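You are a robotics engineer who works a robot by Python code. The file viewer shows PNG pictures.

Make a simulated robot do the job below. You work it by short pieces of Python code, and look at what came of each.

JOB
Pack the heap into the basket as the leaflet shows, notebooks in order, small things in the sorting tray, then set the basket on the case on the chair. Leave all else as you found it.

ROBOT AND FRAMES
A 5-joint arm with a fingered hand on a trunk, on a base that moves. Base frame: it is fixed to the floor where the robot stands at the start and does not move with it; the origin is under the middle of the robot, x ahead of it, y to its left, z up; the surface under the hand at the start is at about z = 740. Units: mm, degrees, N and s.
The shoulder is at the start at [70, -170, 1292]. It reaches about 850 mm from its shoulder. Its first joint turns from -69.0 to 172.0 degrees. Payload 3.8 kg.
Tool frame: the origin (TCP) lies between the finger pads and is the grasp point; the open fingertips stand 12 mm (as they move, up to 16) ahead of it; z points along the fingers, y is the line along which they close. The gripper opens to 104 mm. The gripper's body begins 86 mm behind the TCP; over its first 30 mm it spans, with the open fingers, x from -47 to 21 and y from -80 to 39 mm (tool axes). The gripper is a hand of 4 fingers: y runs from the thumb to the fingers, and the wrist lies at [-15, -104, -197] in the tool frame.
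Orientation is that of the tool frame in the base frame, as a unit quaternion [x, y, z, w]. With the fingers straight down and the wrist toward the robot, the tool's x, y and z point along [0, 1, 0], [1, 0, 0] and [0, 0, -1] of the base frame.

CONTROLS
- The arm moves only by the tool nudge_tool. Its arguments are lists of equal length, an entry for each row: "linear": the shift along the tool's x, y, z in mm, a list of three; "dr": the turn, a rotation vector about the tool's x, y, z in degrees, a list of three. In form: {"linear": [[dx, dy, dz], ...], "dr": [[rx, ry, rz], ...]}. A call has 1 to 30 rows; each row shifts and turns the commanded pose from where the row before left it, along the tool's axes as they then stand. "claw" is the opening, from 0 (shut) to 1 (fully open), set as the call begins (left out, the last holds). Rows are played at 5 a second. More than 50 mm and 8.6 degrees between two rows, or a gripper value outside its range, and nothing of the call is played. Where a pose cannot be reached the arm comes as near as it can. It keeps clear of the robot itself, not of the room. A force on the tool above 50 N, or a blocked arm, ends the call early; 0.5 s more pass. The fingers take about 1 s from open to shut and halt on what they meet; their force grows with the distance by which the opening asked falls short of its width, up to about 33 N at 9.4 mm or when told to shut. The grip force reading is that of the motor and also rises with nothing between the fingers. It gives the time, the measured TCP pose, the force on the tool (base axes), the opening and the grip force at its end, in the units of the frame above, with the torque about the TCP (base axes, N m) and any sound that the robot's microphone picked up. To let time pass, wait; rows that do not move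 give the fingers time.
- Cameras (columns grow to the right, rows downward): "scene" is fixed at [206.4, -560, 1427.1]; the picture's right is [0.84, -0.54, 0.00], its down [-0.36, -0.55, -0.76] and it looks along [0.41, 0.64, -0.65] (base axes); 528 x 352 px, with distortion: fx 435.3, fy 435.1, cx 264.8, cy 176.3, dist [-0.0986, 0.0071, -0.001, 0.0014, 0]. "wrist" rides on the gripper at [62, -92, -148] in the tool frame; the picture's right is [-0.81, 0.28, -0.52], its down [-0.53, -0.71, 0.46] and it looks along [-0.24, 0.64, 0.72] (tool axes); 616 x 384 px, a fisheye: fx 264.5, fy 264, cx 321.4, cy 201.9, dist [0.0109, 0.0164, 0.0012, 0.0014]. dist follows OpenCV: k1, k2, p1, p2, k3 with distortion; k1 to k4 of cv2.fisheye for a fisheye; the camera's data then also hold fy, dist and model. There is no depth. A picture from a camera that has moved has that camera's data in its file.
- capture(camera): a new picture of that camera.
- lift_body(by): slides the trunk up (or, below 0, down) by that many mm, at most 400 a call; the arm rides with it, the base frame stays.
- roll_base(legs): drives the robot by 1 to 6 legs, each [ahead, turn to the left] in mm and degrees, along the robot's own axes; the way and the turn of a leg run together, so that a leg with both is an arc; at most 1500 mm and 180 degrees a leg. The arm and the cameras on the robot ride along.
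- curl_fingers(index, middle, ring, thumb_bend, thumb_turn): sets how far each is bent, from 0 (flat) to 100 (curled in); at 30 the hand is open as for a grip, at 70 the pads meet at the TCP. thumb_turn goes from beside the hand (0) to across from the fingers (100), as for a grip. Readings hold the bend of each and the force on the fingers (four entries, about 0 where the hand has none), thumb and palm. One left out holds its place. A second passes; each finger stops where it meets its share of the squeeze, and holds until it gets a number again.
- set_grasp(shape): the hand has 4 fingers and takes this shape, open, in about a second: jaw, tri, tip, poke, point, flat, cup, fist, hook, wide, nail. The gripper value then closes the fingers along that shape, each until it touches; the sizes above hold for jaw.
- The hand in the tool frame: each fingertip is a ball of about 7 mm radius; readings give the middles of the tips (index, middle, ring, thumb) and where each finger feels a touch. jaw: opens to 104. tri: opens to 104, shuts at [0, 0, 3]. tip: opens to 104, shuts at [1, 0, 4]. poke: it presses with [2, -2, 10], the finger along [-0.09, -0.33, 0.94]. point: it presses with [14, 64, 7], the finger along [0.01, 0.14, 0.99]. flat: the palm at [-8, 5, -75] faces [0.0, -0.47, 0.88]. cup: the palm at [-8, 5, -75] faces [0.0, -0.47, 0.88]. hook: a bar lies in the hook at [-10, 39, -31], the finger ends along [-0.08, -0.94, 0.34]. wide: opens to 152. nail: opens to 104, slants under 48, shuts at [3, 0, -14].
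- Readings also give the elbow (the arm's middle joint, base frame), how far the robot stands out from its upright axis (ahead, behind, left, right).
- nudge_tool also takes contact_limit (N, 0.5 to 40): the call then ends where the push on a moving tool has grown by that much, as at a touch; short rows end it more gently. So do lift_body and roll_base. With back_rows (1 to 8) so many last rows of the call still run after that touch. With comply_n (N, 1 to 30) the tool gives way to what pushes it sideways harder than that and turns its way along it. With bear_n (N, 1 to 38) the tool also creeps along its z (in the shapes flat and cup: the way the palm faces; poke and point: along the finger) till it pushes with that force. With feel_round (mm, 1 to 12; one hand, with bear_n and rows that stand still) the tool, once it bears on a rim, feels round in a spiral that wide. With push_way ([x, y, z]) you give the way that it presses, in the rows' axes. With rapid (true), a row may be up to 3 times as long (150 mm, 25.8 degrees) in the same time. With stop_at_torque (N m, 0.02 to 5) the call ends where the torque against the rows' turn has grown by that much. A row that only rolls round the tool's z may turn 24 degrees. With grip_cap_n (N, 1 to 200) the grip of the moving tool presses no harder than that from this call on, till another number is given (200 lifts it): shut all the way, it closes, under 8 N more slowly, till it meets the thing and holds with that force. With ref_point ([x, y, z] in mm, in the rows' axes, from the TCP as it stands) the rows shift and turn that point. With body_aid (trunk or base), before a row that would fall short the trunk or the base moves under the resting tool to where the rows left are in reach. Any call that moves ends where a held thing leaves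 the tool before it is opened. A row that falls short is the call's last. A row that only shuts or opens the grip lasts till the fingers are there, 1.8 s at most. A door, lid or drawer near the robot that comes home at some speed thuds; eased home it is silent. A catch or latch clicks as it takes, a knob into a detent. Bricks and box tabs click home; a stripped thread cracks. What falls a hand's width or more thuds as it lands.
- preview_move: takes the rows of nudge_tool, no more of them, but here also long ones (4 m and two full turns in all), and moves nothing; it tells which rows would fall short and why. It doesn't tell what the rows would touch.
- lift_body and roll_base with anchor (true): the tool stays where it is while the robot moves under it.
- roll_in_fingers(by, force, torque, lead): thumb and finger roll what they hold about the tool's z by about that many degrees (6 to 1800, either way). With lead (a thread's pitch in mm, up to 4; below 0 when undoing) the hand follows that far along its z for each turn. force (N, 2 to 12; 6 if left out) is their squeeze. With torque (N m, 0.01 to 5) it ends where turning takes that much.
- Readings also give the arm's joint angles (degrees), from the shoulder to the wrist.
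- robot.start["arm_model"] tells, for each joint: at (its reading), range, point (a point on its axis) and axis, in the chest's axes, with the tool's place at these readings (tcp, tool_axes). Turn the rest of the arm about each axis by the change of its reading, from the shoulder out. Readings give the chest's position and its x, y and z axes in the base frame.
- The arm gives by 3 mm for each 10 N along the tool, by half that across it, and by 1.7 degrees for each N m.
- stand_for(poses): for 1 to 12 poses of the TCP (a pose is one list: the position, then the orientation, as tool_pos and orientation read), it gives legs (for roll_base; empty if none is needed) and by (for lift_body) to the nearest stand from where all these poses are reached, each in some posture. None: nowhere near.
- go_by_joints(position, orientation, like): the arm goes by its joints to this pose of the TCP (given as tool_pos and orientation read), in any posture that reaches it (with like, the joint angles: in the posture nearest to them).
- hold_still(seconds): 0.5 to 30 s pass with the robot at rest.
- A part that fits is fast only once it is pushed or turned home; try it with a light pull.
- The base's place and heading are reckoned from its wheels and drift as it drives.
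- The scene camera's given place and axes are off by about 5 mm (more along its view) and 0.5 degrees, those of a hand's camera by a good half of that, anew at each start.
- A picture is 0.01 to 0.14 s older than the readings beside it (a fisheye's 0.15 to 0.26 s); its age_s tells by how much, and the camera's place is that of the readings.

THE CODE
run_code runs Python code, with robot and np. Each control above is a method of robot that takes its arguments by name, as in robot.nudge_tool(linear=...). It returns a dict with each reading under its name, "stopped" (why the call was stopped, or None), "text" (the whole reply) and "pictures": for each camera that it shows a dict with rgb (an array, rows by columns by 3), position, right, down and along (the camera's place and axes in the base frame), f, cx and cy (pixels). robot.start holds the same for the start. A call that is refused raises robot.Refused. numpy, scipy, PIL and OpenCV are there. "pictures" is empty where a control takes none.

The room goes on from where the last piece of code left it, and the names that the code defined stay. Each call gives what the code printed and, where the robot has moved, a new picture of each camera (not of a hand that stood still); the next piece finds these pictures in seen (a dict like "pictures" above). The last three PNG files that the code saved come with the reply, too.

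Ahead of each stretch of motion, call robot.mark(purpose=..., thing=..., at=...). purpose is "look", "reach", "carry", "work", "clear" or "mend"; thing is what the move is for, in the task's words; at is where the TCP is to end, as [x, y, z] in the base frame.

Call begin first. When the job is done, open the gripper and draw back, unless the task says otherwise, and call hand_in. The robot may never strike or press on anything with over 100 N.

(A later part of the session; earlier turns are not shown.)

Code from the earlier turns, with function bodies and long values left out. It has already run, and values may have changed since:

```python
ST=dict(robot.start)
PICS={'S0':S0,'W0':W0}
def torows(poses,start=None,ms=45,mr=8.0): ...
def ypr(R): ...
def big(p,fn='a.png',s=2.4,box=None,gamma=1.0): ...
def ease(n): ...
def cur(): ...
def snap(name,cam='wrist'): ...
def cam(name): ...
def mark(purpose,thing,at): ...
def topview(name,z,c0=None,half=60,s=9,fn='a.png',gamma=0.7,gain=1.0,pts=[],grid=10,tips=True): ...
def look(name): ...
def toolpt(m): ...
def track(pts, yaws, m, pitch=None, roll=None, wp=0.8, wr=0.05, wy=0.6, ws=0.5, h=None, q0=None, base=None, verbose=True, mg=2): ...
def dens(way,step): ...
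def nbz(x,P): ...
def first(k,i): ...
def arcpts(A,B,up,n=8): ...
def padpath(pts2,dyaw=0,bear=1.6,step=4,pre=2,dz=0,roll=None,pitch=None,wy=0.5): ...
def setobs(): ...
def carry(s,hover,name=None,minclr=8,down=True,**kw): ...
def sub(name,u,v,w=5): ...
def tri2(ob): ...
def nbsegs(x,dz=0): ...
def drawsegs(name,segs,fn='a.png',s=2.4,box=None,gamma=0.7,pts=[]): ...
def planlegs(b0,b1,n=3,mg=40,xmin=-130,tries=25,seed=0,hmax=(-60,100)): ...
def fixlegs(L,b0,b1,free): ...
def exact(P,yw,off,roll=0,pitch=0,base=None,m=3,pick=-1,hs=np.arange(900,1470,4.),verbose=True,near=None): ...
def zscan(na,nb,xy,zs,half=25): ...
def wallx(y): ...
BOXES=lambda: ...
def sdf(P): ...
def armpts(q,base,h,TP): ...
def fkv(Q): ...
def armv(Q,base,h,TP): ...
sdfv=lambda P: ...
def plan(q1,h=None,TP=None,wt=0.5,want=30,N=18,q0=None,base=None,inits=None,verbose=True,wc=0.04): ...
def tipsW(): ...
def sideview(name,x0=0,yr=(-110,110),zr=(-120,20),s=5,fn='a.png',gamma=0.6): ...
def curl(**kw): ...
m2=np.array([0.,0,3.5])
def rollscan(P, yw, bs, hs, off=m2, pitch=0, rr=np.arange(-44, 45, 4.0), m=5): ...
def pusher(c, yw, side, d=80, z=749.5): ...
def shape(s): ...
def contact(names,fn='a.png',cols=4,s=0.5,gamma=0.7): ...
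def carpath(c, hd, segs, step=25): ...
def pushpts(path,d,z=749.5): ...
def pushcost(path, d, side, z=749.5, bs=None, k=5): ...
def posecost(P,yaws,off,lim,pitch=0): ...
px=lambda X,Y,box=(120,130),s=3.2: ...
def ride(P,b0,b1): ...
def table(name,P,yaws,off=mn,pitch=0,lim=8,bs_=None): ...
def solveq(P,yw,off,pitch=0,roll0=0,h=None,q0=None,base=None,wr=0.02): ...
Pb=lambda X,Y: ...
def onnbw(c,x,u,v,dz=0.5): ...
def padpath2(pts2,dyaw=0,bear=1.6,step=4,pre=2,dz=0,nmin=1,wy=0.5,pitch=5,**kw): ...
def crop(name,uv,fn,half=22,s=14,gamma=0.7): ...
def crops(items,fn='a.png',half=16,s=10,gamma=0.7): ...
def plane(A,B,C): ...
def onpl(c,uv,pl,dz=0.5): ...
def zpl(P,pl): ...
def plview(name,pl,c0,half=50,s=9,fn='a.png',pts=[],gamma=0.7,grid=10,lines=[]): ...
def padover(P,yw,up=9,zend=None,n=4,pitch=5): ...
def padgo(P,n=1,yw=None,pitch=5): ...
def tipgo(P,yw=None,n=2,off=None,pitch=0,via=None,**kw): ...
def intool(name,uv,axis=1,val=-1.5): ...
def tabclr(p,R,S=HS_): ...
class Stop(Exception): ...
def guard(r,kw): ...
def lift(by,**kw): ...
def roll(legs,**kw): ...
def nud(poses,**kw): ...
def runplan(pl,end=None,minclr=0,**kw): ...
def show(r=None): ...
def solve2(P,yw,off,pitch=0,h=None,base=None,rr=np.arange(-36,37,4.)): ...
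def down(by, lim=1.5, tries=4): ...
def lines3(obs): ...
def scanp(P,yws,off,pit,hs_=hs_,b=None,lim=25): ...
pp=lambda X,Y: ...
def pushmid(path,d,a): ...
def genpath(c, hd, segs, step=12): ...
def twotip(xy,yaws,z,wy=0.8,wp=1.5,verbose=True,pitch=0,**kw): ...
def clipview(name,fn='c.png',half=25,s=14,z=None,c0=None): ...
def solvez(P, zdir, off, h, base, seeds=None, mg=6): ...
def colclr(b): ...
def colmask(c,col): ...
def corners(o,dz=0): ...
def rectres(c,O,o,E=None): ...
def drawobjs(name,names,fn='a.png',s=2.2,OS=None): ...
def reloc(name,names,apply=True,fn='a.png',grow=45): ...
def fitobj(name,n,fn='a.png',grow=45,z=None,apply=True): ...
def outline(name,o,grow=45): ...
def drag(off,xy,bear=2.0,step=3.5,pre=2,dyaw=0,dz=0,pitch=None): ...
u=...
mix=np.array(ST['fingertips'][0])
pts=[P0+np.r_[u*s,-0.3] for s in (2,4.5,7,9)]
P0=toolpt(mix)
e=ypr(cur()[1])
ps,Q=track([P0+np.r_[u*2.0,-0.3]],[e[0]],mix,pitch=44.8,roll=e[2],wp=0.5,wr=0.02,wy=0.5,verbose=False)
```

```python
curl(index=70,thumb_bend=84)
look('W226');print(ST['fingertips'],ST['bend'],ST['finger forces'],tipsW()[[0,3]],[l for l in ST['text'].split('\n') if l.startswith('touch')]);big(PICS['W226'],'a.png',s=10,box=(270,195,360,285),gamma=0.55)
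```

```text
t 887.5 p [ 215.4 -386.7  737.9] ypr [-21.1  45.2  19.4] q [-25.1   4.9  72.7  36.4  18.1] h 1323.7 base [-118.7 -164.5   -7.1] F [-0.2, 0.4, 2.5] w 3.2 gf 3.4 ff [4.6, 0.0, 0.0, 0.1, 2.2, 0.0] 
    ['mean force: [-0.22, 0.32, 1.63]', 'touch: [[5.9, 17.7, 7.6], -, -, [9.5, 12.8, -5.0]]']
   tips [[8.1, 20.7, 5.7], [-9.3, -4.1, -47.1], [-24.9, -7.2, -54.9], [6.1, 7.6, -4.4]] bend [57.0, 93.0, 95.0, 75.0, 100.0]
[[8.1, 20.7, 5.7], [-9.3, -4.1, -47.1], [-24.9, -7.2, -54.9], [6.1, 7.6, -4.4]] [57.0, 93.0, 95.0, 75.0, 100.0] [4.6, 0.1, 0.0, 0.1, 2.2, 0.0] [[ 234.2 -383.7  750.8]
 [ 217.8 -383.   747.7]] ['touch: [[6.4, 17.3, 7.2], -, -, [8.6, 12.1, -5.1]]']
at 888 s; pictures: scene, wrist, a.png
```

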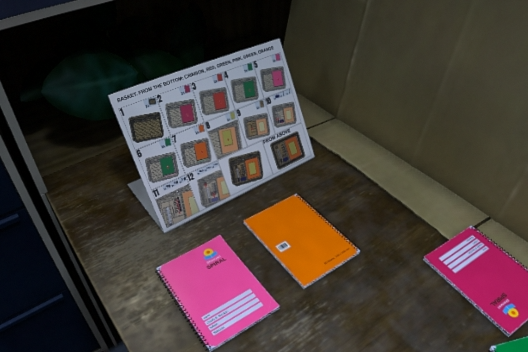

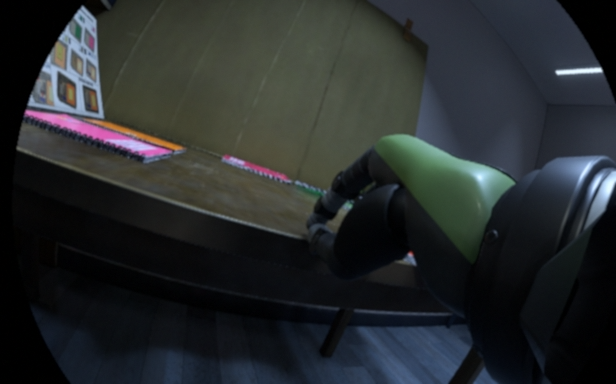

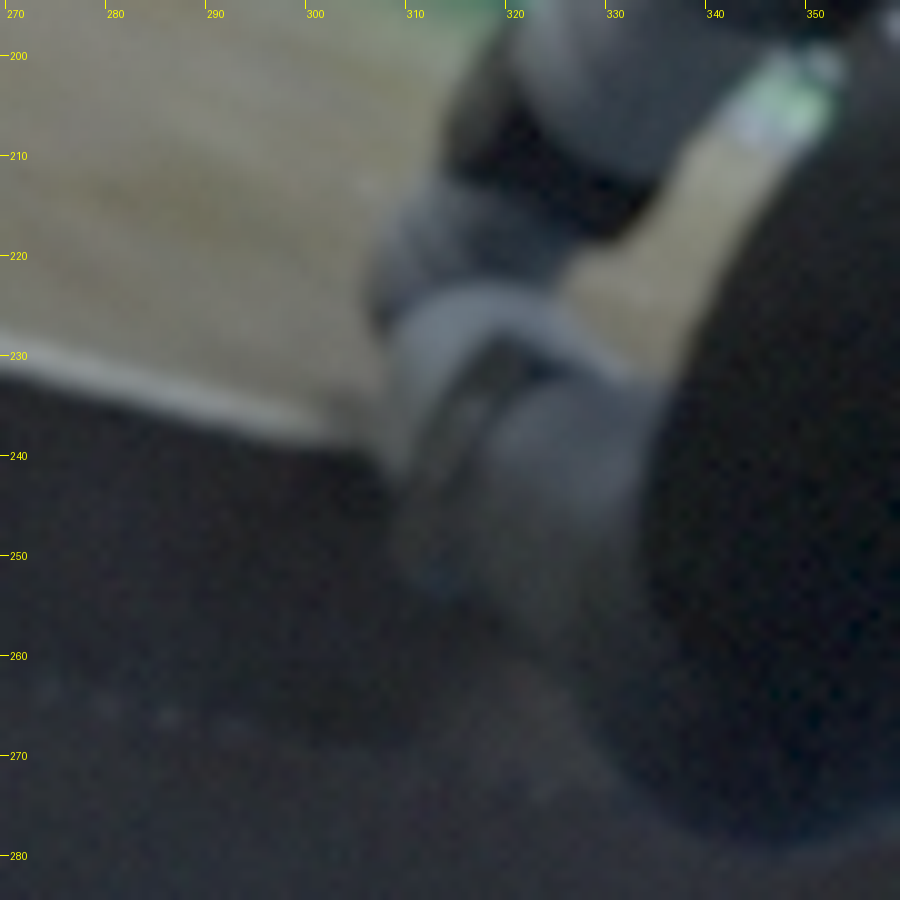

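```python
def tch():
    l=[l for l in ST['text'].split('\n') if l.startswith('touch')];print('tips',ST['fingertips'][0],ST['fingertips'][3],'bend',ST['bend'],'ff',ST['finger forces'],'F',ST['force'],l,np.round(tipsW()[[0,3]],1).tolist())
curl(index=73,thumb_bend=72)
look('W227');tch();big(PICS['W227'],'a.png',s=10,box=(270,195,360,285),gamma=0.55)
```

```text
t 889.2 p [ 213.6 -385.4  737. ] ypr [-20.9  44.8  19.3] q [-25.    4.9  72.6  36.2  18.1] h 1323.7 base [-118.5 -164.7   -7.1] F [0.2, -0.3, 0.9] w 6.1 gf 0.0 ff [0.3, 0.0, 0.0, 0.1, 0.0, 0.0] 
    ['mean force: [0.09, 0.17, 0.69]']
   tips [[7.1, 19.5, 6.1], [-9.3, -4.1, -47.1], [-24.9, -7.2, -54.9], [4.8, -1.3, -0.5]] bend [59.0, 93.0, 95.0, 74.0, 100.0]
tips [7.1, 19.5, 6.1] [4.0, -2.8, 0.4] bend [59.0, 93.0, 95.0, 74.0, 100.0] ff [0.2, 0.0, 0.0, 0.0, 0.0, 0.1] F [0.8, 0.0, 0.6] [] [[231.9, -383.1, 748.3], [212.6, -380.8, 735.7]]
at 890 s; pictures: scene, wrist, a.png
```

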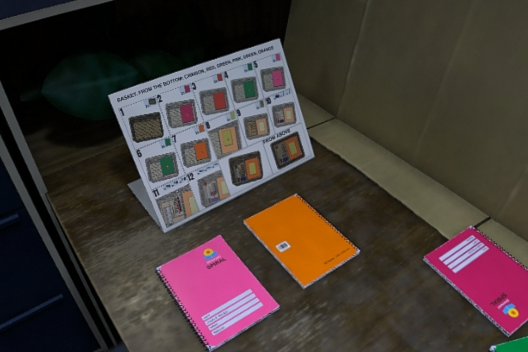

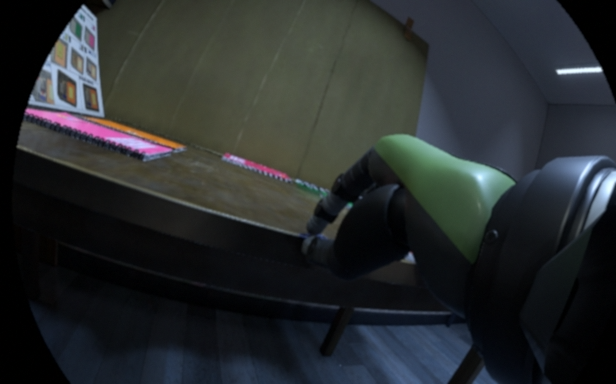

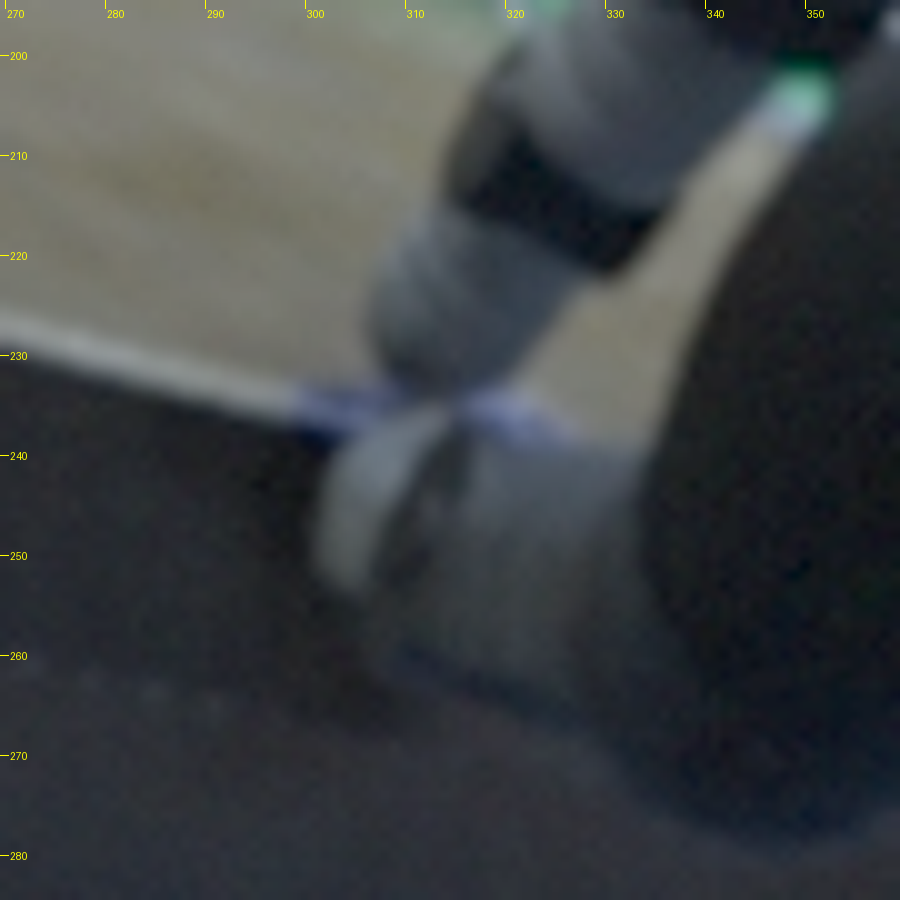

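```python
mark('mend','purple paper clip on the table',[180,-365,770])
shape('tip');mio=np.array([-0.3,58.5,2.5]);print(ST['fingertips'],tipsW()[[0,3]])
hs_=np.arange(1200,1441,20.)
scanp((232,-385,747),(-60,-45,-30,-15,0,15,30,45),mio,10,hs_=hs_,lim=35)
for pit in (60,70,80): scanp((217,-385,741),(-15,-7,0),m2,pit,hs_=np.arange(1140,1441,20.),lim=35)
snap('W228');big(PICS['W228'],'a.png',s=10,box=(270,195,360,285),gamma=0.55)
```

```text
t 890.6 p [ 213.5 -385.3  736.9] ypr [-20.9  44.8  19.3] q [-25.    4.9  72.5  36.2  18.1] h 1323.7 base [-118.5 -164.7   -7.1] F [0.7, -0.3, -0.3] w 98.7 gf 0.0 ff [0.0, 0.1, 0.0, 0.1, 0.1, 0.1] 
[[0.2, 57.2, 3.1], [-9.3, -4.1, -47.1], [-24.9, -7.2, -54.9], [0.2, -55.9, 2.8]] [[ 253.7 -399.4  775.2]
 [ 178.6 -370.8  695.7]]
  pit 10 yaw -30 [(1200, 22), (1240, 22), (1280, 22), (1320, 22), (1360, 21), (1400, 21), (1440, 21)]
  pit 10 yaw -15 [(1200, 6), (1240, 6), (1280, 6), (1320, 6), (1360, 6), (1400, 6), (1440, 6)]
  pit 10 yaw 0 [(1200, -7), (1240, -7), (1280, -7), (1320, -7), (1360, -7), (1400, -7), (1440, -7)]
  pit 10 yaw 15 [(1200, -21), (1240, -21), (1280, -22), (1320, -22), (1360, -22), (1400, -22), (1440, -22)]
  pit 60 yaw -15 [(1140, 25), (1180, 19), (1220, 15), (1260, 13), (1300, 12), (1340, 11)]
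  pit 60 yaw -7 [(1140, 14), (1180, 8), (1220, 5), (1260, 3), (1300, 2), (1340, 1)]
  pit 60 yaw 0 [(1140, 4), (1180, -1), (1220, -3), (1260, -5), (1300, -6), (1340, -7)]
  pit 70 yaw -15 [(1140, 22), (1180, 17), (1220, 14), (1260, 13), (1300, 11)]
  pit 70 yaw -7 [(1140, 12), (1180, 7), (1220, 4), (1260, 3), (1300, 1)]
  pit 70 yaw 0 [(1140, 2), (1180, -1), (1220, -3), (1260, -5), (1300, -6)]
  pit 80 yaw -15 [(1140, 18), (1180, 15), (1220, 13), (1260, 11)]
  pit 80 yaw -7 [(1140, 9), (1180, 6), (1220, 4), (1260, 2)]
  pit 80 yaw 0 [(1140, 1), (1180, -1), (1220, -3), (1260, -5)]
at 891 s; pictures: scene, wrist, a.png
```

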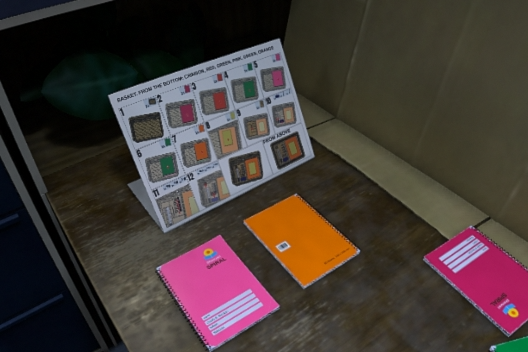

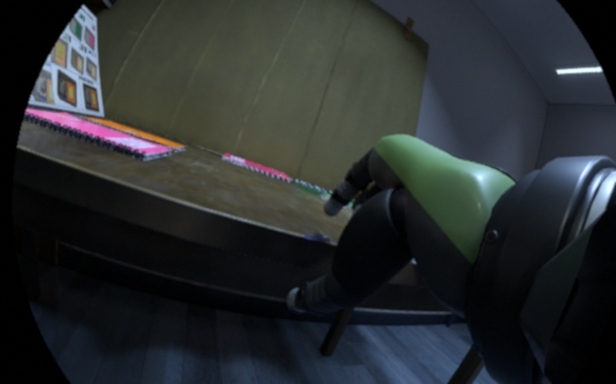

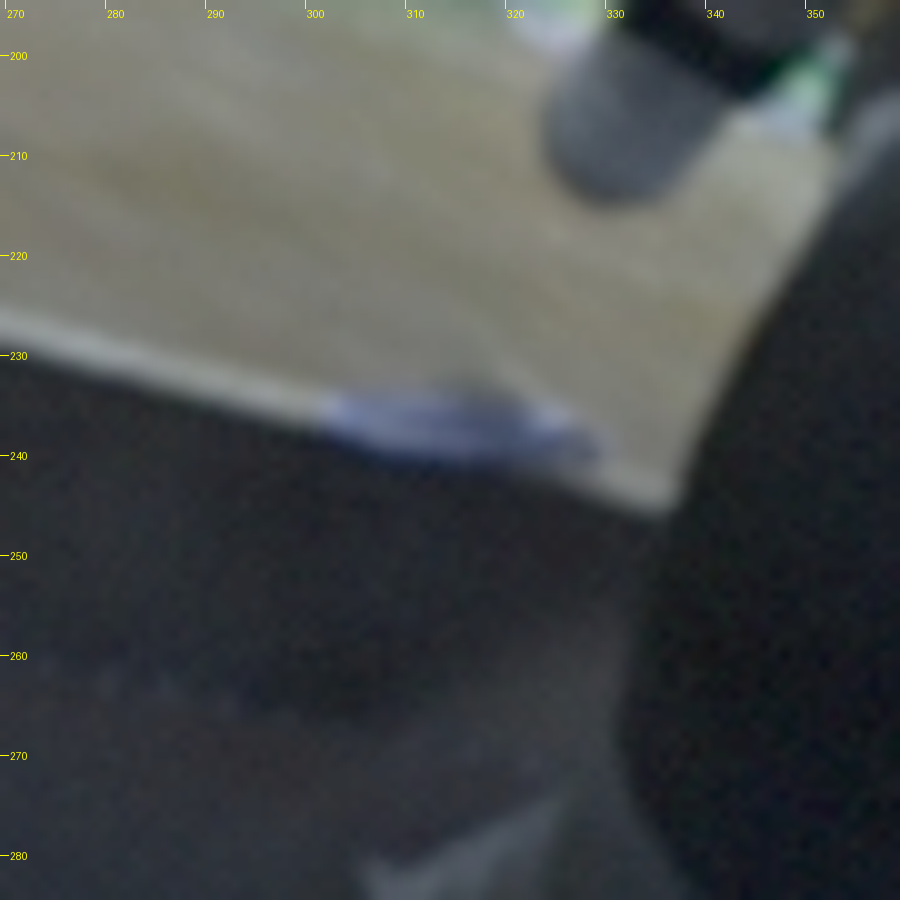

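```python
mio=np.array([0.2,57.2,3.1]);P0=toolpt(mio);e=ypr(cur()[1]);t=np.array(ease(6))
pts=P0+(np.array([238,-390,772])-P0)*t[:,None]
ps,Q=track(pts,e[0]+(-36-e[0])*t,mio,pitch=e[1]+(10-e[1])*t,roll=20,wp=0.5,wr=0.01,wy=0.5)
L,D=torows(ps);print(robot.preview_move(linear=L,dr=D)['text'][:150]);nud(ps)
look('W229');topview('W229',741,c0=(232,-385),half=30,s=12,fn='c.png',tips=False,pts=[toolpt(mio)],gamma=0.6);print(toolpt(mio),cam('W229')['position'])
```

```text
0 q [-28.   5.  79.  28.  21.] ypr [-23.   39.7  21.5] err 0.01
   3 q [-33.   4.  97.   0.  33.] ypr [-31.4  21.2  28.2] err 0.0
   5 q [-34.   4. 106. -18.  41.] ypr [-36.4   9.3  29.4] err 0.01
every row is in reach
fingertips at the last pose, as now bent (base frame): [[207.0, -399.0, 771.0], [135.0, -385.0, 800.0], [121.0, -397.0, 799.0], 
t 891.2 p [ 213.8 -385.5  736.7] ypr [-21.   44.9  19.4] q [-25.    4.9  72.5  36.3  18.1] h 1323.7 base [-118.1 -164.9   -7.1] F [-0.1, -0.4, -0.6] w 93.8 gf 0.0 ff [0.0, 0.0, 0.0, 0.1, 0.0, 0.0] STOP stopped in row 1: the held thing left the tool; the commanded pose is now the measured one
    ['stopped in row 1: the held thing left the tool; the commanded pose is now the measured one']
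Traceback (most recent call last):
  File "code436", line 5, in <module>
    L,D=torows(ps);print(robot.preview_move(linear=L,dr=D)['text'][:150]);nud(ps)
                                                                          ~~~^^^^
  File "code334", line 12, in nud
    def nud(poses,**kw): return guard(_nud0(poses,**kw),kw)
                                ~~~~~^^^^^^^^^^^^^^^^^^^^^^
  File "code334", line 4, in guard
    if s and not ('as much as was asked' in s and 'contact_limit' in kw): raise Stop(s)
                                                                          ^^^^^^^^^^^^^
Stop: stopped in row 1: the held thing left the tool; the commanded pose is now the measured one
at 891 s; pictures: scene, wrist
```

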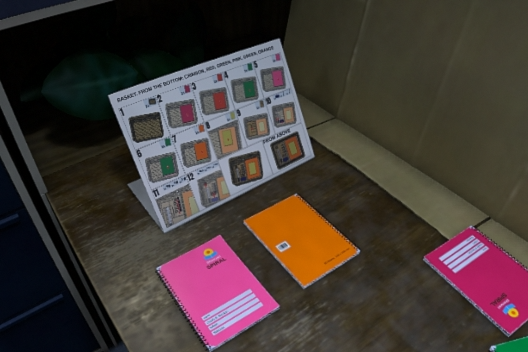

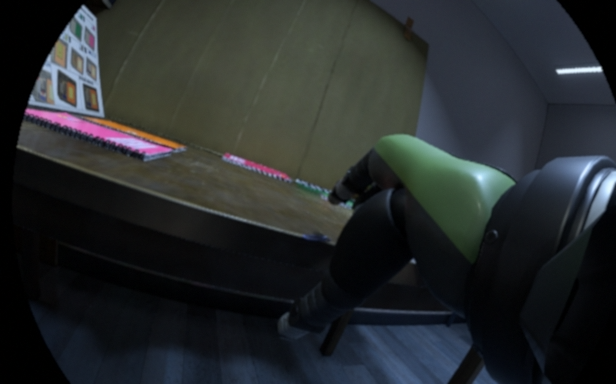

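```python
P0=toolpt(mio);e=ypr(cur()[1]);pts=P0+(np.array([238,-390,772])-P0)*t[:,None]
ps,Q=track(pts,e[0]+(-36-e[0])*t,mio,pitch=e[1]+(10-e[1])*t,roll=20,wp=0.5,wr=0.01,wy=0.5,verbose=False);nud(ps)
look('W229');topview('W229',741,c0=(232,-385),half=30,s=12,fn='c.png',tips=False,pts=[toolpt(mio)],gamma=0.6);print(toolpt(mio),cam('W229')['position'],ST['fingertips'])
```

```text
t 895.0 p [ 189.8 -357.2  765.9] ypr [-36.1   9.1  29.3] q [-34.3   3.4 106.4 -18.3  40.3] h 1323.7 base [-118.5 -164.5   -7.1] F [-0.1, 0.0, 0.4] w 94.4 gf 0.0 ff [0.0, 0.0, 0.0, 0.0, 0.0, 0.0] 
[ 237.  -389.7  772.8] [  79.9 -303.1  910.7] [[0.1, 55.6, 2.9], [-9.3, -4.1, -47.1], [-24.9, -7.2, -54.9], [0.6, -58.9, 0.9]]
at 896 s; pictures: scene, wrist, c.png
```

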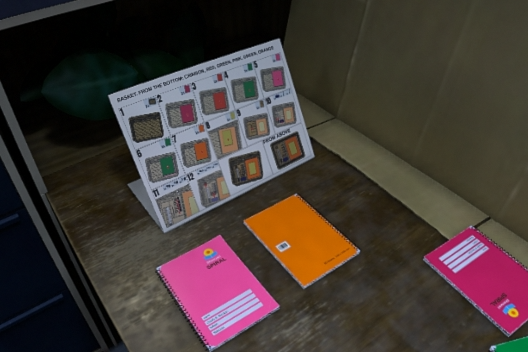

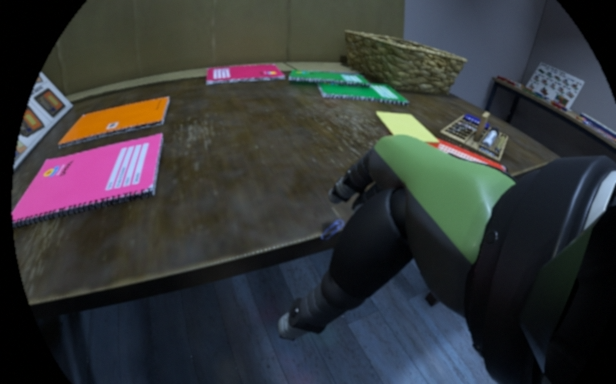

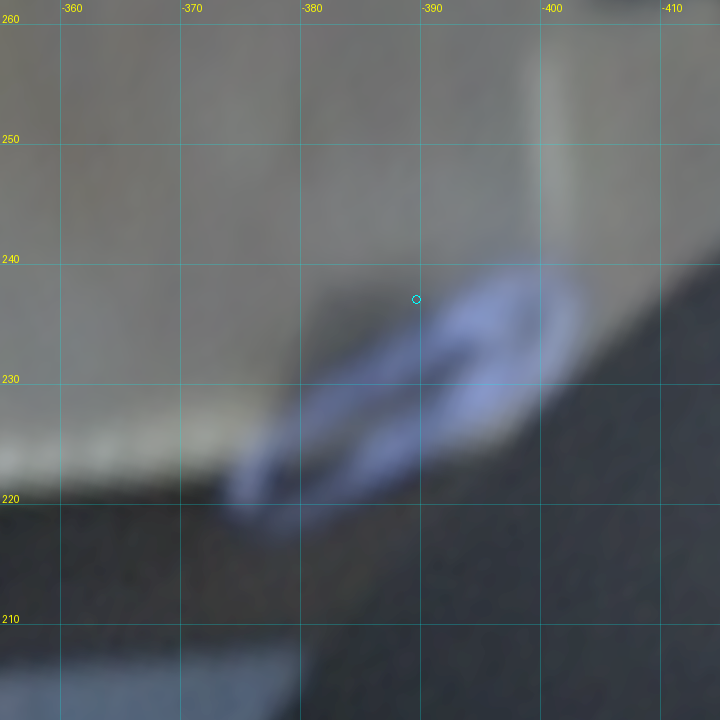

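```python
mio=np.array([0.1,55.8,2.9])
for pit in (-15,-28): scanp((233,-394,747),(-75,-60,-45,-30,-15,0,15,30),mio,pit,hs_=np.arange(1240,1361,20.),lim=35)
for yw in (-45,20): solve2((233,-394,747),yw,mio,pitch=-25,h=1300)
```

```text
pit -15 yaw -45 [(1240, 18), (1280, 18), (1320, 19), (1360, 19)]
  pit -15 yaw -30 [(1240, 7), (1280, 7), (1320, 8), (1360, 8)]
  pit -15 yaw -15 [(1240, 0), (1280, 0), (1320, 0), (1360, 0)]
  pit -15 yaw 0 [(1240, -7), (1280, -7), (1320, -7), (1360, -6)]
  pit -15 yaw 15 [(1240, -16), (1280, -15), (1320, -15), (1360, -14)]
  pit -15 yaw 30 [(1240, -27), (1280, -26), (1320, -26), (1360, -25)]
  pit -28 yaw -60 [(1240, 11), (1280, 11), (1320, 12), (1360, 12)]
  pit -28 yaw -45 [(1240, 4), (1280, 5), (1320, 5), (1360, 5)]
  pit -28 yaw -30 [(1240, 0), (1280, 0), (1320, 1), (1360, 1)]
  pit -28 yaw -15 [(1240, -2), (1280, -2), (1320, -2), (1360, -1)]
  pit -28 yaw 0 [(1240, -6), (1280, -5), (1320, -5), (1360, -5)]
  pit -28 yaw 15 [(1240, -9), (1280, -9), (1320, -9), (1360, -8)]
  pit -28 yaw 30 [(1240, -15), (1280, -14), (1320, -14), (1360, -13)]
solveq q [-14.   3. 116. -88.  43.] ypr [-45.  -25.    8.2] err 0.0 m 26
solveq q [-12.   4. 115. -87. -32.] ypr [ 20.  -25.  -12.8] err 0.0 m 27
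at 896 s; pictures: none, as the robot has not moved
```

```python
P0=toolpt(mio);e=ypr(cur()[1]);t=np.array(ease(6));pts=P0+(np.array([232.5,-394.3,764])-P0)*t[:,None]
ps,Q=track(pts,e[0]+(-42-e[0])*t,mio,pitch=e[1]+(-28-e[1])*t,roll=5,wp=0.5,wr=0.01,wy=0.5,verbose=False)
L,D=torows(ps);print(robot.preview_move(linear=L,dr=D)['text'][:100]);nud(ps)
look('W230');mio=np.array(ST['fingertips'][0]);topview('W230',741,c0=(232,-388),half=28,s=13,fn='c.png',tips=False,pts=[toolpt(mio)],gamma=0.6);print(toolpt(mio),cam('W230')['position'],ST['fingertips'])
```

```text
every row is in reach
fingertips at the last pose, as now bent (base frame): [[202.0, -404.0, 763.0]
t 899.6 p [ 198.7 -362.3  792.6] ypr [-43.1 -28.3   3.9] q [-10.    2.7 112.  -93.   38.8] h 1323.4 base [-120.2 -163.6   -7.1] F [-0.5, -0.2, 0.0] w 95.1 gf 0.1 ff [0.0, 0.0, 0.0, 0.0, 0.0, 0.0] 
[ 234.1 -394.8  763.5] [ 224.2 -318.7  975.9] [[0.1, 55.6, 2.9], [-9.3, -4.1, -47.1], [-24.9, -7.2, -54.9], [0.6, -58.9, 0.9]]
at 900 s; pictures: scene, wrist, c.png
```

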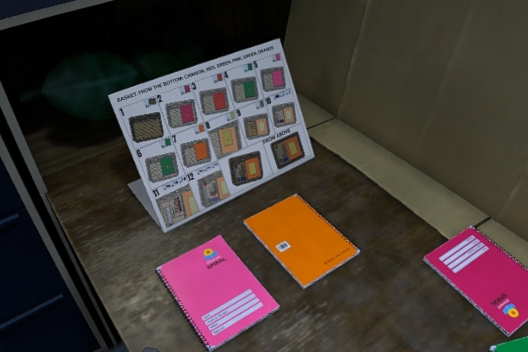

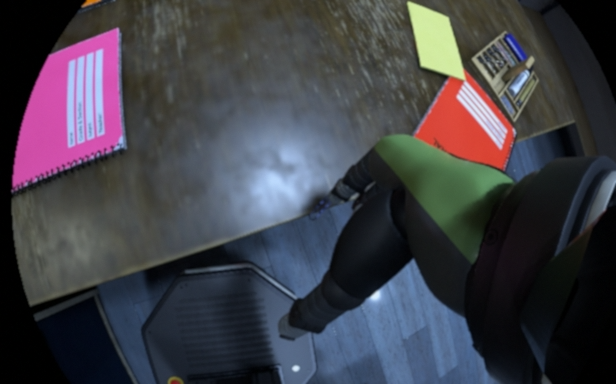

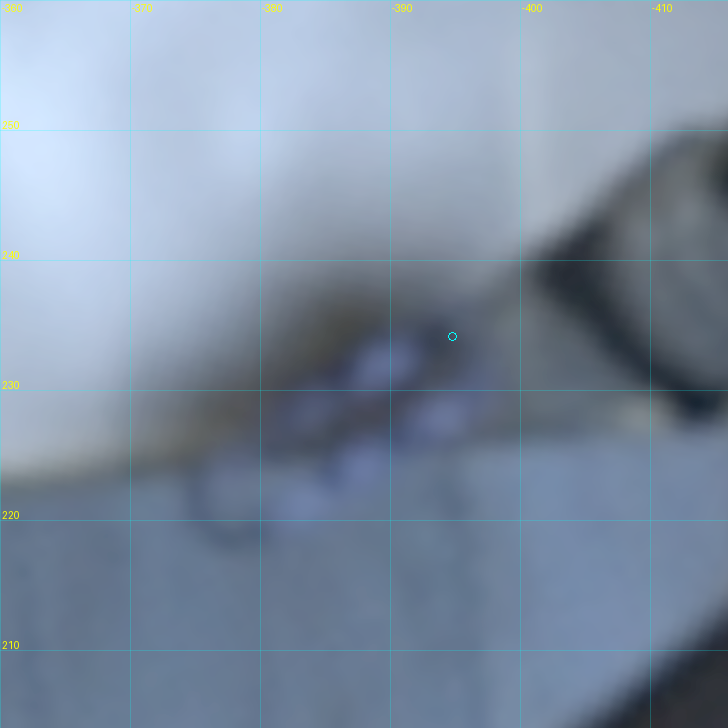

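```python
tipgo([232.6,-395.0,756],n=1,off=mio,pitch=-28);print(toolpt(mio))
t_=down(-14,1.2);print(t_,toolpt(mio))
P0=toolpt(mio);p,R=cur();e=ypr(R)
if t_ and abs(P0[0]-232.5)<2.2:
    n=13;t=np.arange(1,n+1)/n;pts=P0+np.array([238.5-P0[0],0,0])*np.minimum(1,t*1.6)[:,None]
    ps,Q=track(pts,e[0]+55*t,mio,pitch=-28,roll=0,wp=0.3,wr=0.02,wy=0.5,verbose=False)
    nud([cur()]*2+ps,bear_n=2.0,push_way=(R.T@[0,0,-1.]).round(3).tolist(),hold=1)
look('W231');topview('W231',741,c0=(232,-392),half=28,s=13,fn='c.png',tips=False,pts=[toolpt(mio)],gamma=0.6);print(toolpt(mio),ST['fingertips'])
```

```text
t 903.0 p [ 197.  -362.2  784.8] ypr [-43.  -28.3   3.9] q [-10.5   2.6 110.8 -91.3  38.8] h 1325.2 base [-118.  -164.2   -7.1] F [0.9, 0.0, -0.3] w 95.1 gf 0.1 ff [0.0, 0.0, 0.1, 0.0, 0.1, 0.0] 
[ 232.  -394.4  755.9]
t 904.4 p [ 198.  -364.1  776.5] ypr [-43.1 -28.1   4. ] q [-10.5   2.8 110.8 -91.1  38.8] h 1315.7 base [-117.6 -165.3   -7.1] F [0.1, -0.4, 0.9] w 94.7 gf 0.1 ff [0.4, 0.1, 0.1, 0.0, 0.0, 0.1] STOP the force on the tool changed by as much as was asked; the commanded pose is now the measured one
    ['touch: [[0.6, 60.0, 8.2], -, -, -]']
True [ 233.1 -396.4  747.7]
t 909.7 p [ 191.3 -405.2  776.8] ypr [ 12.  -27.9  -8.5] q [ -8.5   3.5 109.3 -89.6 -22.9] h 1316.2 base [-118.5 -163.8   -7.1] F [-0.9, 0.2, 2.2] w 91.0 gf 0.0 ff [2.6, 0.0, 0.0, 0.1, 0.1, 0.0] 
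    ['touch: [[3.2, 62.0, 7.8], -, -, -]']
[ 238.2 -393.4  748.8] [[0.2, 58.7, 2.0], [-9.3, -4.1, -47.1], [-24.9, -7.2, -54.9], [0.6, -58.9, 0.9]]
at 911 s; pictures: scene, wrist, c.png
```

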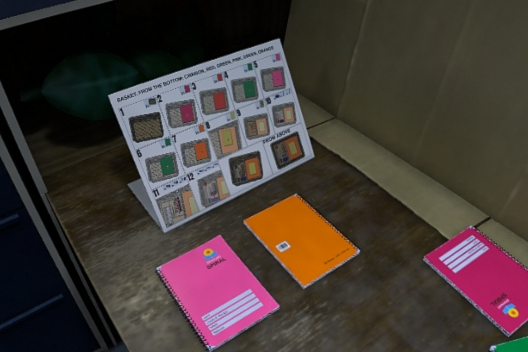

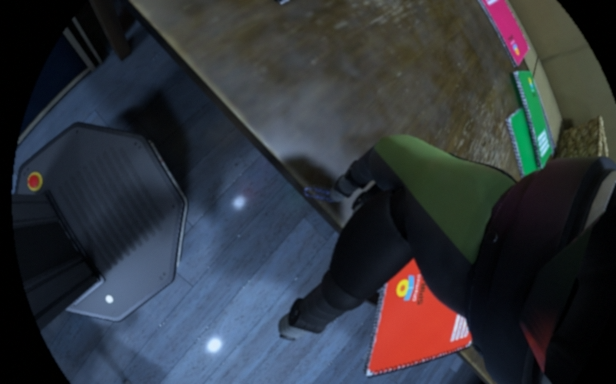

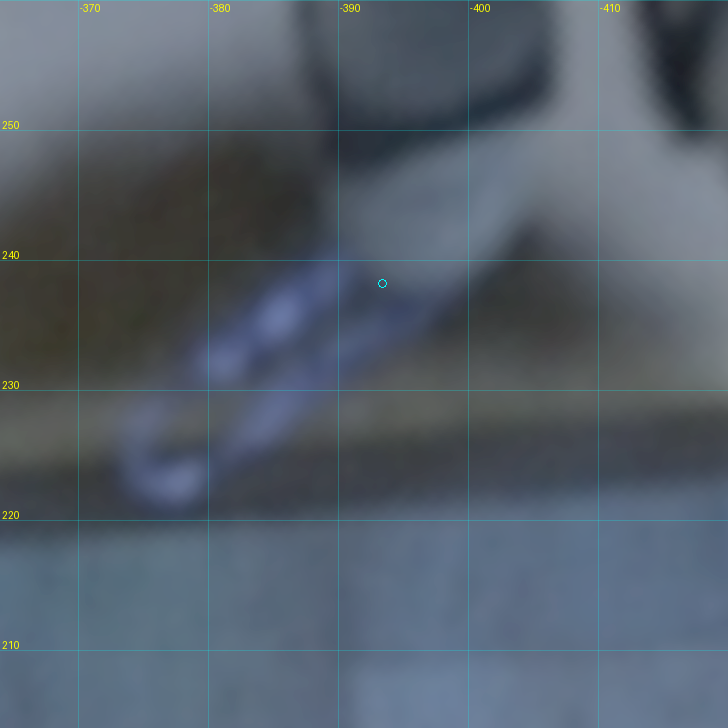

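```python
mio=np.array(ST['fingertips'][0]);P0=toolpt(mio);p,R=cur();e=ypr(R)
def slideturn(way,dyaw,off,pitch,step=3,bear=1.8,pre=0):
    P0=toolpt(off);p,R=cur();e=ypr(R);way=np.array([P0[:2]]+list(way));L=np.linalg.norm(np.diff(way,axis=0),axis=1).sum()
    n=max(1,int(np.ceil(L/step)));d=dens(way,L/n*1.0001+1e-6);n=len(d);t=np.arange(1,n+1)/n
    ps,Q=track(np.c_[d,np.full(n,P0[2])],e[0]+dyaw*t,off,pitch=pitch,roll=e[2],wp=0.15,wr=0.06,wy=0.5,verbose=False);print('end ypr',ypr(ps[-1][1]),Q[-1].round())
    L,D=torows(ps);tx=robot.preview_move(linear=L,dr=D)['text']
    if 'short' in tx: raise Stop(tx)
    r=nud([cur()]*pre+ps,bear_n=bear,push_way=(R.T@[0,0,-1.]).round(3).tolist(),hold=1);print(toolpt(off));return r
slideturn([P0[:2]+[14,-12],P0[:2]+[26,-14],P0[:2]+[18,-6]],36,mio,-30)
look('W232');topview('W232',741,c0=(245,-395),half=28,s=13,fn='c.png',tips=False,pts=[toolpt(mio)],gamma=0.6);print(ST['fingertips'])
```

```text
end ypr [ 48.1 -33.1 -16.4] [ -5.   4. 106. -88. -64.]
t 915.8 p [ 228.2 -434.7  781. ] ypr [ 47.7 -33.  -16.5] q [ -5.1   3.6 106.  -87.4 -63.6] h 1316.2 base [-118.3 -163.9   -7.1] F [0.9, -0.4, 1.9] w 95.7 gf 0.0 ff [2.3, 0.0, 0.0, 0.0, 0.0, 0.0] 
    ['touch: [[2.3, 65.3, 6.4], -, -, -]']
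[ 260.9 -399.3  747.4]
[[0.0, 58.0, 0.6], [-9.3, -4.1, -47.1], [-24.9, -7.2, -54.9], [0.6, -58.9, 0.9]]
at 917 s; pictures: scene, wrist, c.png
```

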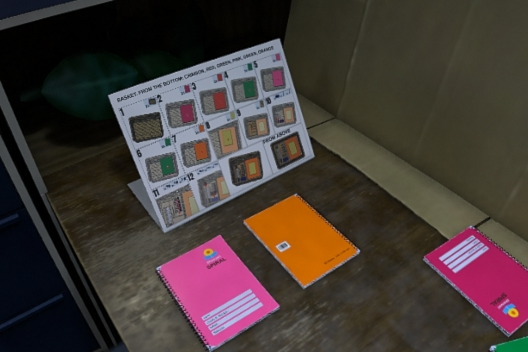

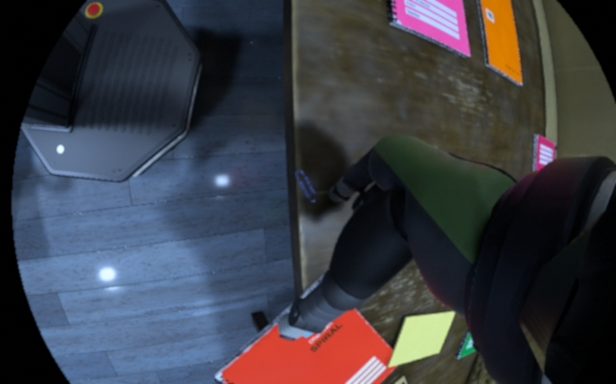

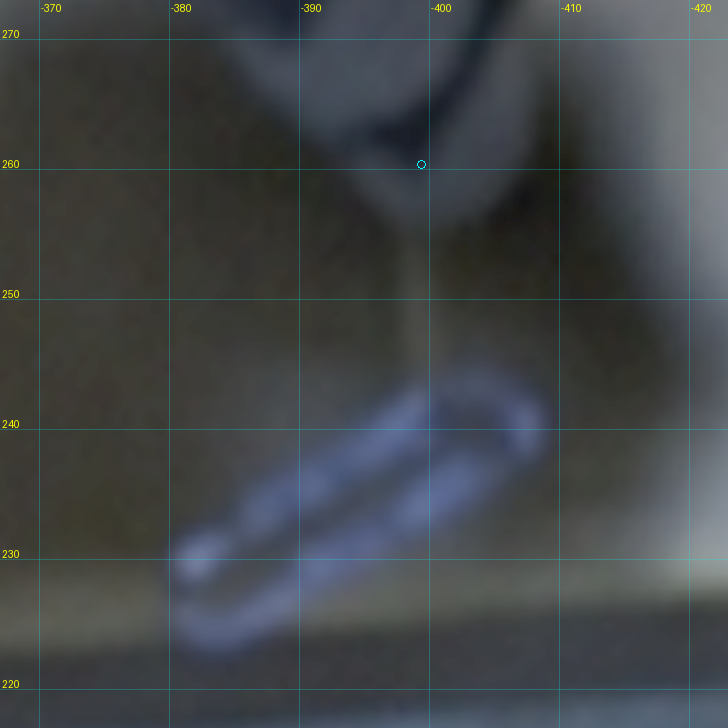

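```python
mio=np.array([0.1,57,2.0]);P0=toolpt(mio);e=ypr(cur()[1])
Fc=np.array([226.9,-384.2])
def arcp(th,L=23.5,o=7.): t=np.radians(th);return Fc+L*np.array([np.cos(t),np.sin(t)])+o*np.array([np.sin(t),-np.cos(t)])
S=arcp(-59,24.5,9.3);print(S)
pts=[P0+[-3,-1,6],np.r_[(P0[:2]+S)/2,756],np.r_[S,755]]
ps,Q=track(pts,[44,38,33],mio,pitch=-30,roll=e[2],wp=0.3,wr=0.03,wy=0.5,verbose=False);nud(ps)
look('W233');mio=np.array(ST['fingertips'][0]);topview('W233',741,c0=(235,-398),half=28,s=13,fn='c.png',tips=False,pts=[toolpt(mio),S],gamma=0.6);print(toolpt(mio),mio)
```

```text
[ 231.5 -410. ]
t 919.6 p [ 189.  -437.   782.9] ypr [ 33.7 -30.  -17.3] q [-11.6   5.6 112.4 -85.8 -48.5] h 1316.2 base [-118.4 -164.    -7.1] F [0.2, 0.1, -0.4] w 93.9 gf 0.1 ff [0.1, 0.0, 0.0, 0.0, 0.1, 0.1] 
[ 228.  -414.1  752.8] [-0.7 53.8  4.8]
at 920 s; pictures: scene, wrist, c.png
```

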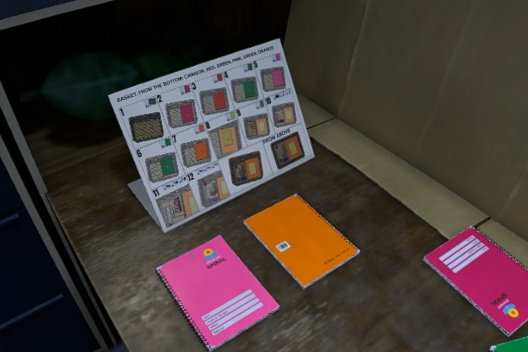

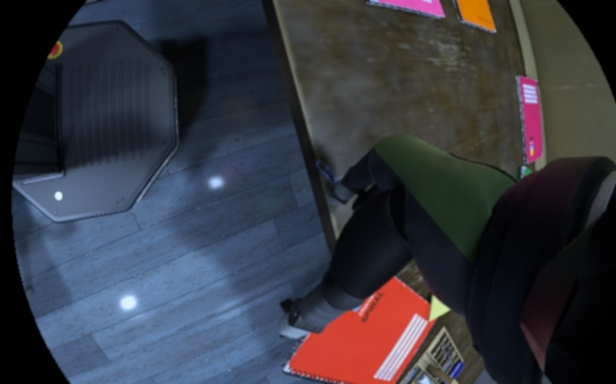

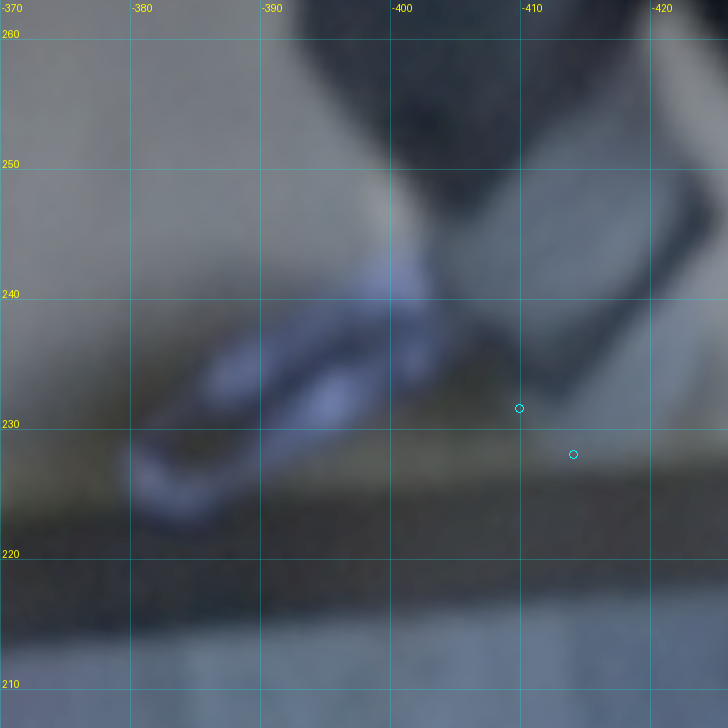

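```python
tipgo([231.3,-410.6,752],n=1,off=mio,pitch=-30);print(toolpt(mio))
t_=down(-9,1.0);mio=np.array(ST['fingertips'][0]);print(t_,toolpt(mio),mio)
if t_:
    slideturn([arcp(th) for th in (-59,-50,-40,-30)],0,mio,-30,step=2.5,bear=1.2)
look('W234');mio=np.array(ST['fingertips'][0]);topview('W234',741,c0=(235,-395),half=28,s=13,fn='c.png',tips=False,pts=[toolpt(mio)],gamma=0.6);print(toolpt(mio),mio)
```

```text
t 922.9 p [ 193.5 -433.9  784.3] ypr [ 33.5 -29.8 -16.6] q [-10.7   5.2 111.8 -86.3 -48.1] h 1314.6 base [-118.5 -163.8   -7.1] F [-0.8, -0.4, -0.3] w 93.9 gf 0.1 ff [0.0, 0.0, 0.1, 0.1, 0.0, 0.0] 
[ 231.8 -411.   753.8]
t 924.2 p [ 193.4 -432.3  777.9] ypr [ 33.4 -29.5 -16.7] q [-10.9   5.  111.7 -85.8 -48.2] h 1311.8 base [-119.4 -163.9   -7.1] F [-0.9, -1.2, 2.4] w 94.0 gf 0.2 ff [2.0, 0.0, 0.0, 0.0, 0.0, 0.0] STOP the force on the tool changed by as much as was asked; the commanded pose is now the measured one
    ['touch: [[3.9, 62.4, 7.0], -, -, -]']
True [ 232.3 -407.   747.8] [ 0.7 55.2  3.3]
end ypr [ 33.4 -29.8 -15. ] [ -8.   4. 110. -88. -48.]
t 927.9 p [ 204.2 -428.1  778.6] ypr [ 33.4 -30.1 -15.1] q [ -8.1   4.3 109.6 -87.8 -47.8] h 1311.7 base [-119.2 -164.1   -7.1] F [-0.1, -1.1, -0.2] w 93.9 gf 0.1 ff [0.0, 0.0, 0.0, 0.1, 0.1, 0.1] 
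[ 242.8 -403.   748. ]
[ 244.4 -401.2  747.9] [ 0.7 57.3  2.6]
at 929 s; pictures: scene, wrist, c.png
```

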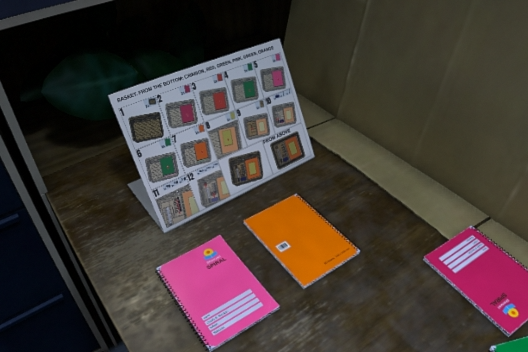

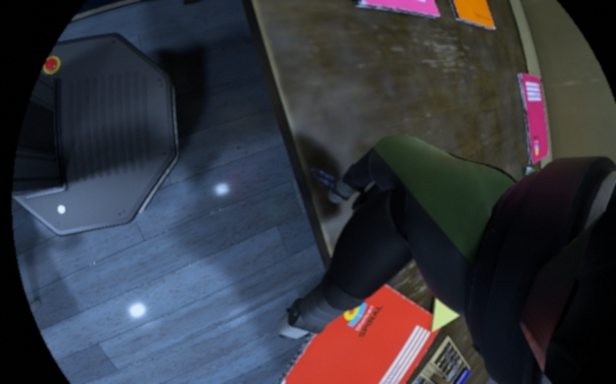

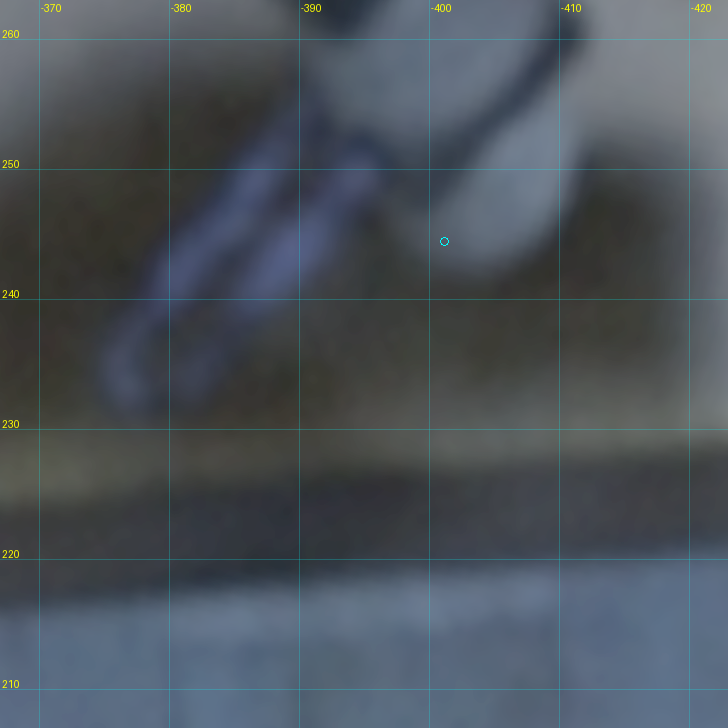

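```python
P0=toolpt(mio)
slideturn([P0[:2]+[6,3],P0[:2]+[11,10]],0,mio,-30,step=2.5,bear=1.3,pre=1)
look('W235');mio=np.array(ST['fingertips'][0]);topview('W235',741,c0=(245,-385),half=28,s=13,fn='c.png',tips=False,pts=[toolpt(mio)],gamma=0.6);print(toolpt(mio),mio)
```

```text
end ypr [ 33.6 -29.6 -13.1] [ -6.   3. 108. -89. -47.]
t 933.1 p [ 217.4 -417.6  779.4] ypr [ 33.3 -29.7 -13.1] q [ -5.8   2.9 107.7 -89.  -47.2] h 1311.7 base [-119.1 -164.    -7.1] F [0.7, -1.3, 0.7] w 90.4 gf 0.1 ff [1.0, 0.0, 0.1, 0.0, 0.1, 0.1] 
    ['touch: [[4.4, 64.7, 6.4], -, -, -]']
[ 257.8 -390.9  748.7]
[ 257.1 -392.5  749.3] [-0.4 56.   2.5]
at 934 s; pictures: scene, wrist, c.png
```

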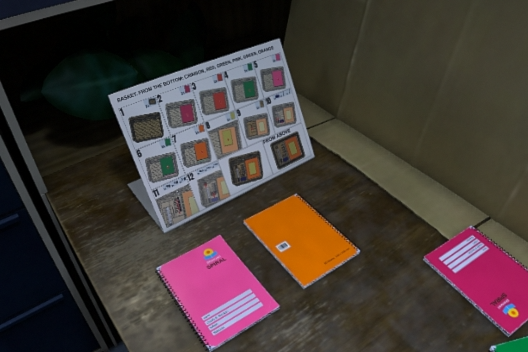

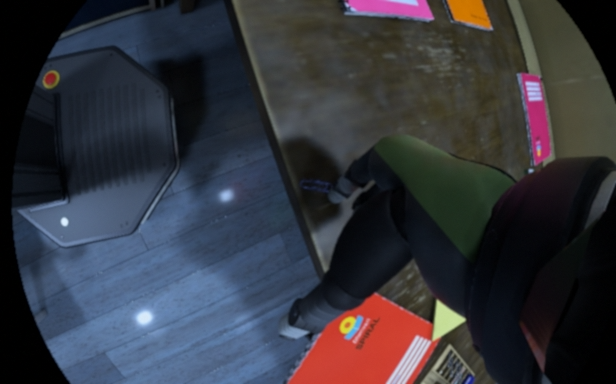

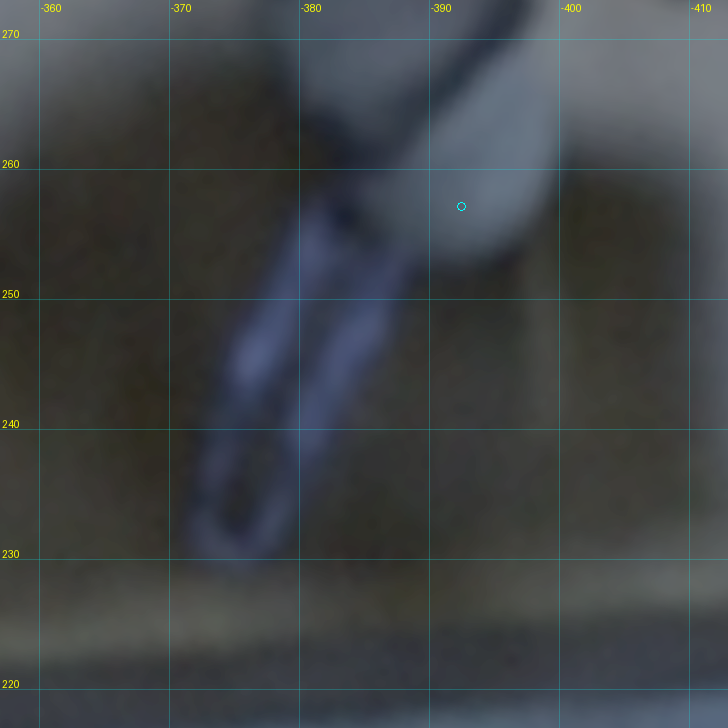

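```python
P0=toolpt(mio)
slideturn([P0[:2]+[1.0,6]],0,mio,-30,step=2.5,bear=1.3,pre=0)
P0=toolpt(mio);e=ypr(cur()[1]);t=np.array(ease(8));Pt=np.array([253,-378,764.])
pts=P0+(Pt-P0)*t[:,None];pts[:,2]=np.interp(t,[0,0.12,0.3,1],[P0[2],758,764,764]);pts[0,:2]=P0[:2]+[0,-2]
ps,Q=track(pts,e[0]+(-8-e[0])*t,mio,pitch=e[1]+(12-e[1])*t,roll=0,wp=0.5,wr=0.01,wy=0.5,verbose=False)
L,D=torows(ps);print(robot.preview_move(linear=L,dr=D)['text'][:100]);nud(ps)
look('W236');mio=np.array(ST['fingertips'][0]);topview('W236',741,c0=(240,-378),half=28,s=13,fn='c.png',tips=False,pts=[toolpt(mio)],gamma=0.6);print(toolpt(mio),mio,cam('W236')['position'])
```

```text
end ypr [ 33.6 -29.8 -12. ] [ -5.   2. 107. -90. -47.]
t 937.3 p [ 218.2 -412.2  777.9] ypr [ 33.3 -29.5 -12.1] q [ -5.4   2.2 107.2 -89.5 -46.6] h 1311.8 base [-119.6 -164.1   -7.1] F [-1.2, -0.1, 3.2] w 96.8 gf 0.1 ff [3.5, 0.0, 0.0, 0.1, 0.0, 0.0] 
    ['touch: [[3.3, 64.7, 6.9], -, -, -]']
[ 258.4 -386.9  748.2]
every row is in reach
fingertips at the last pose, as now bent (base frame): [[222.0, -387.0, 764.0]
t 942.1 p [ 196.8 -368.7  751.9] ypr [-9.  12.3  1.4] q [-31.    2.  110.2 -29.9   4. ] h 1311.7 base [-119.4 -164.    -7.1] F [0.1, 0.6, 0.2] w 97.6 gf 0.0 ff [0.1, 0.1, 0.0, 0.0, 0.0, 0.1] 
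[ 253.4 -376.5  762. ] [ 1.1 57.5  2.3] [  80.7 -292.4  882.5]
at 943 s; pictures: scene, wrist, c.png
```

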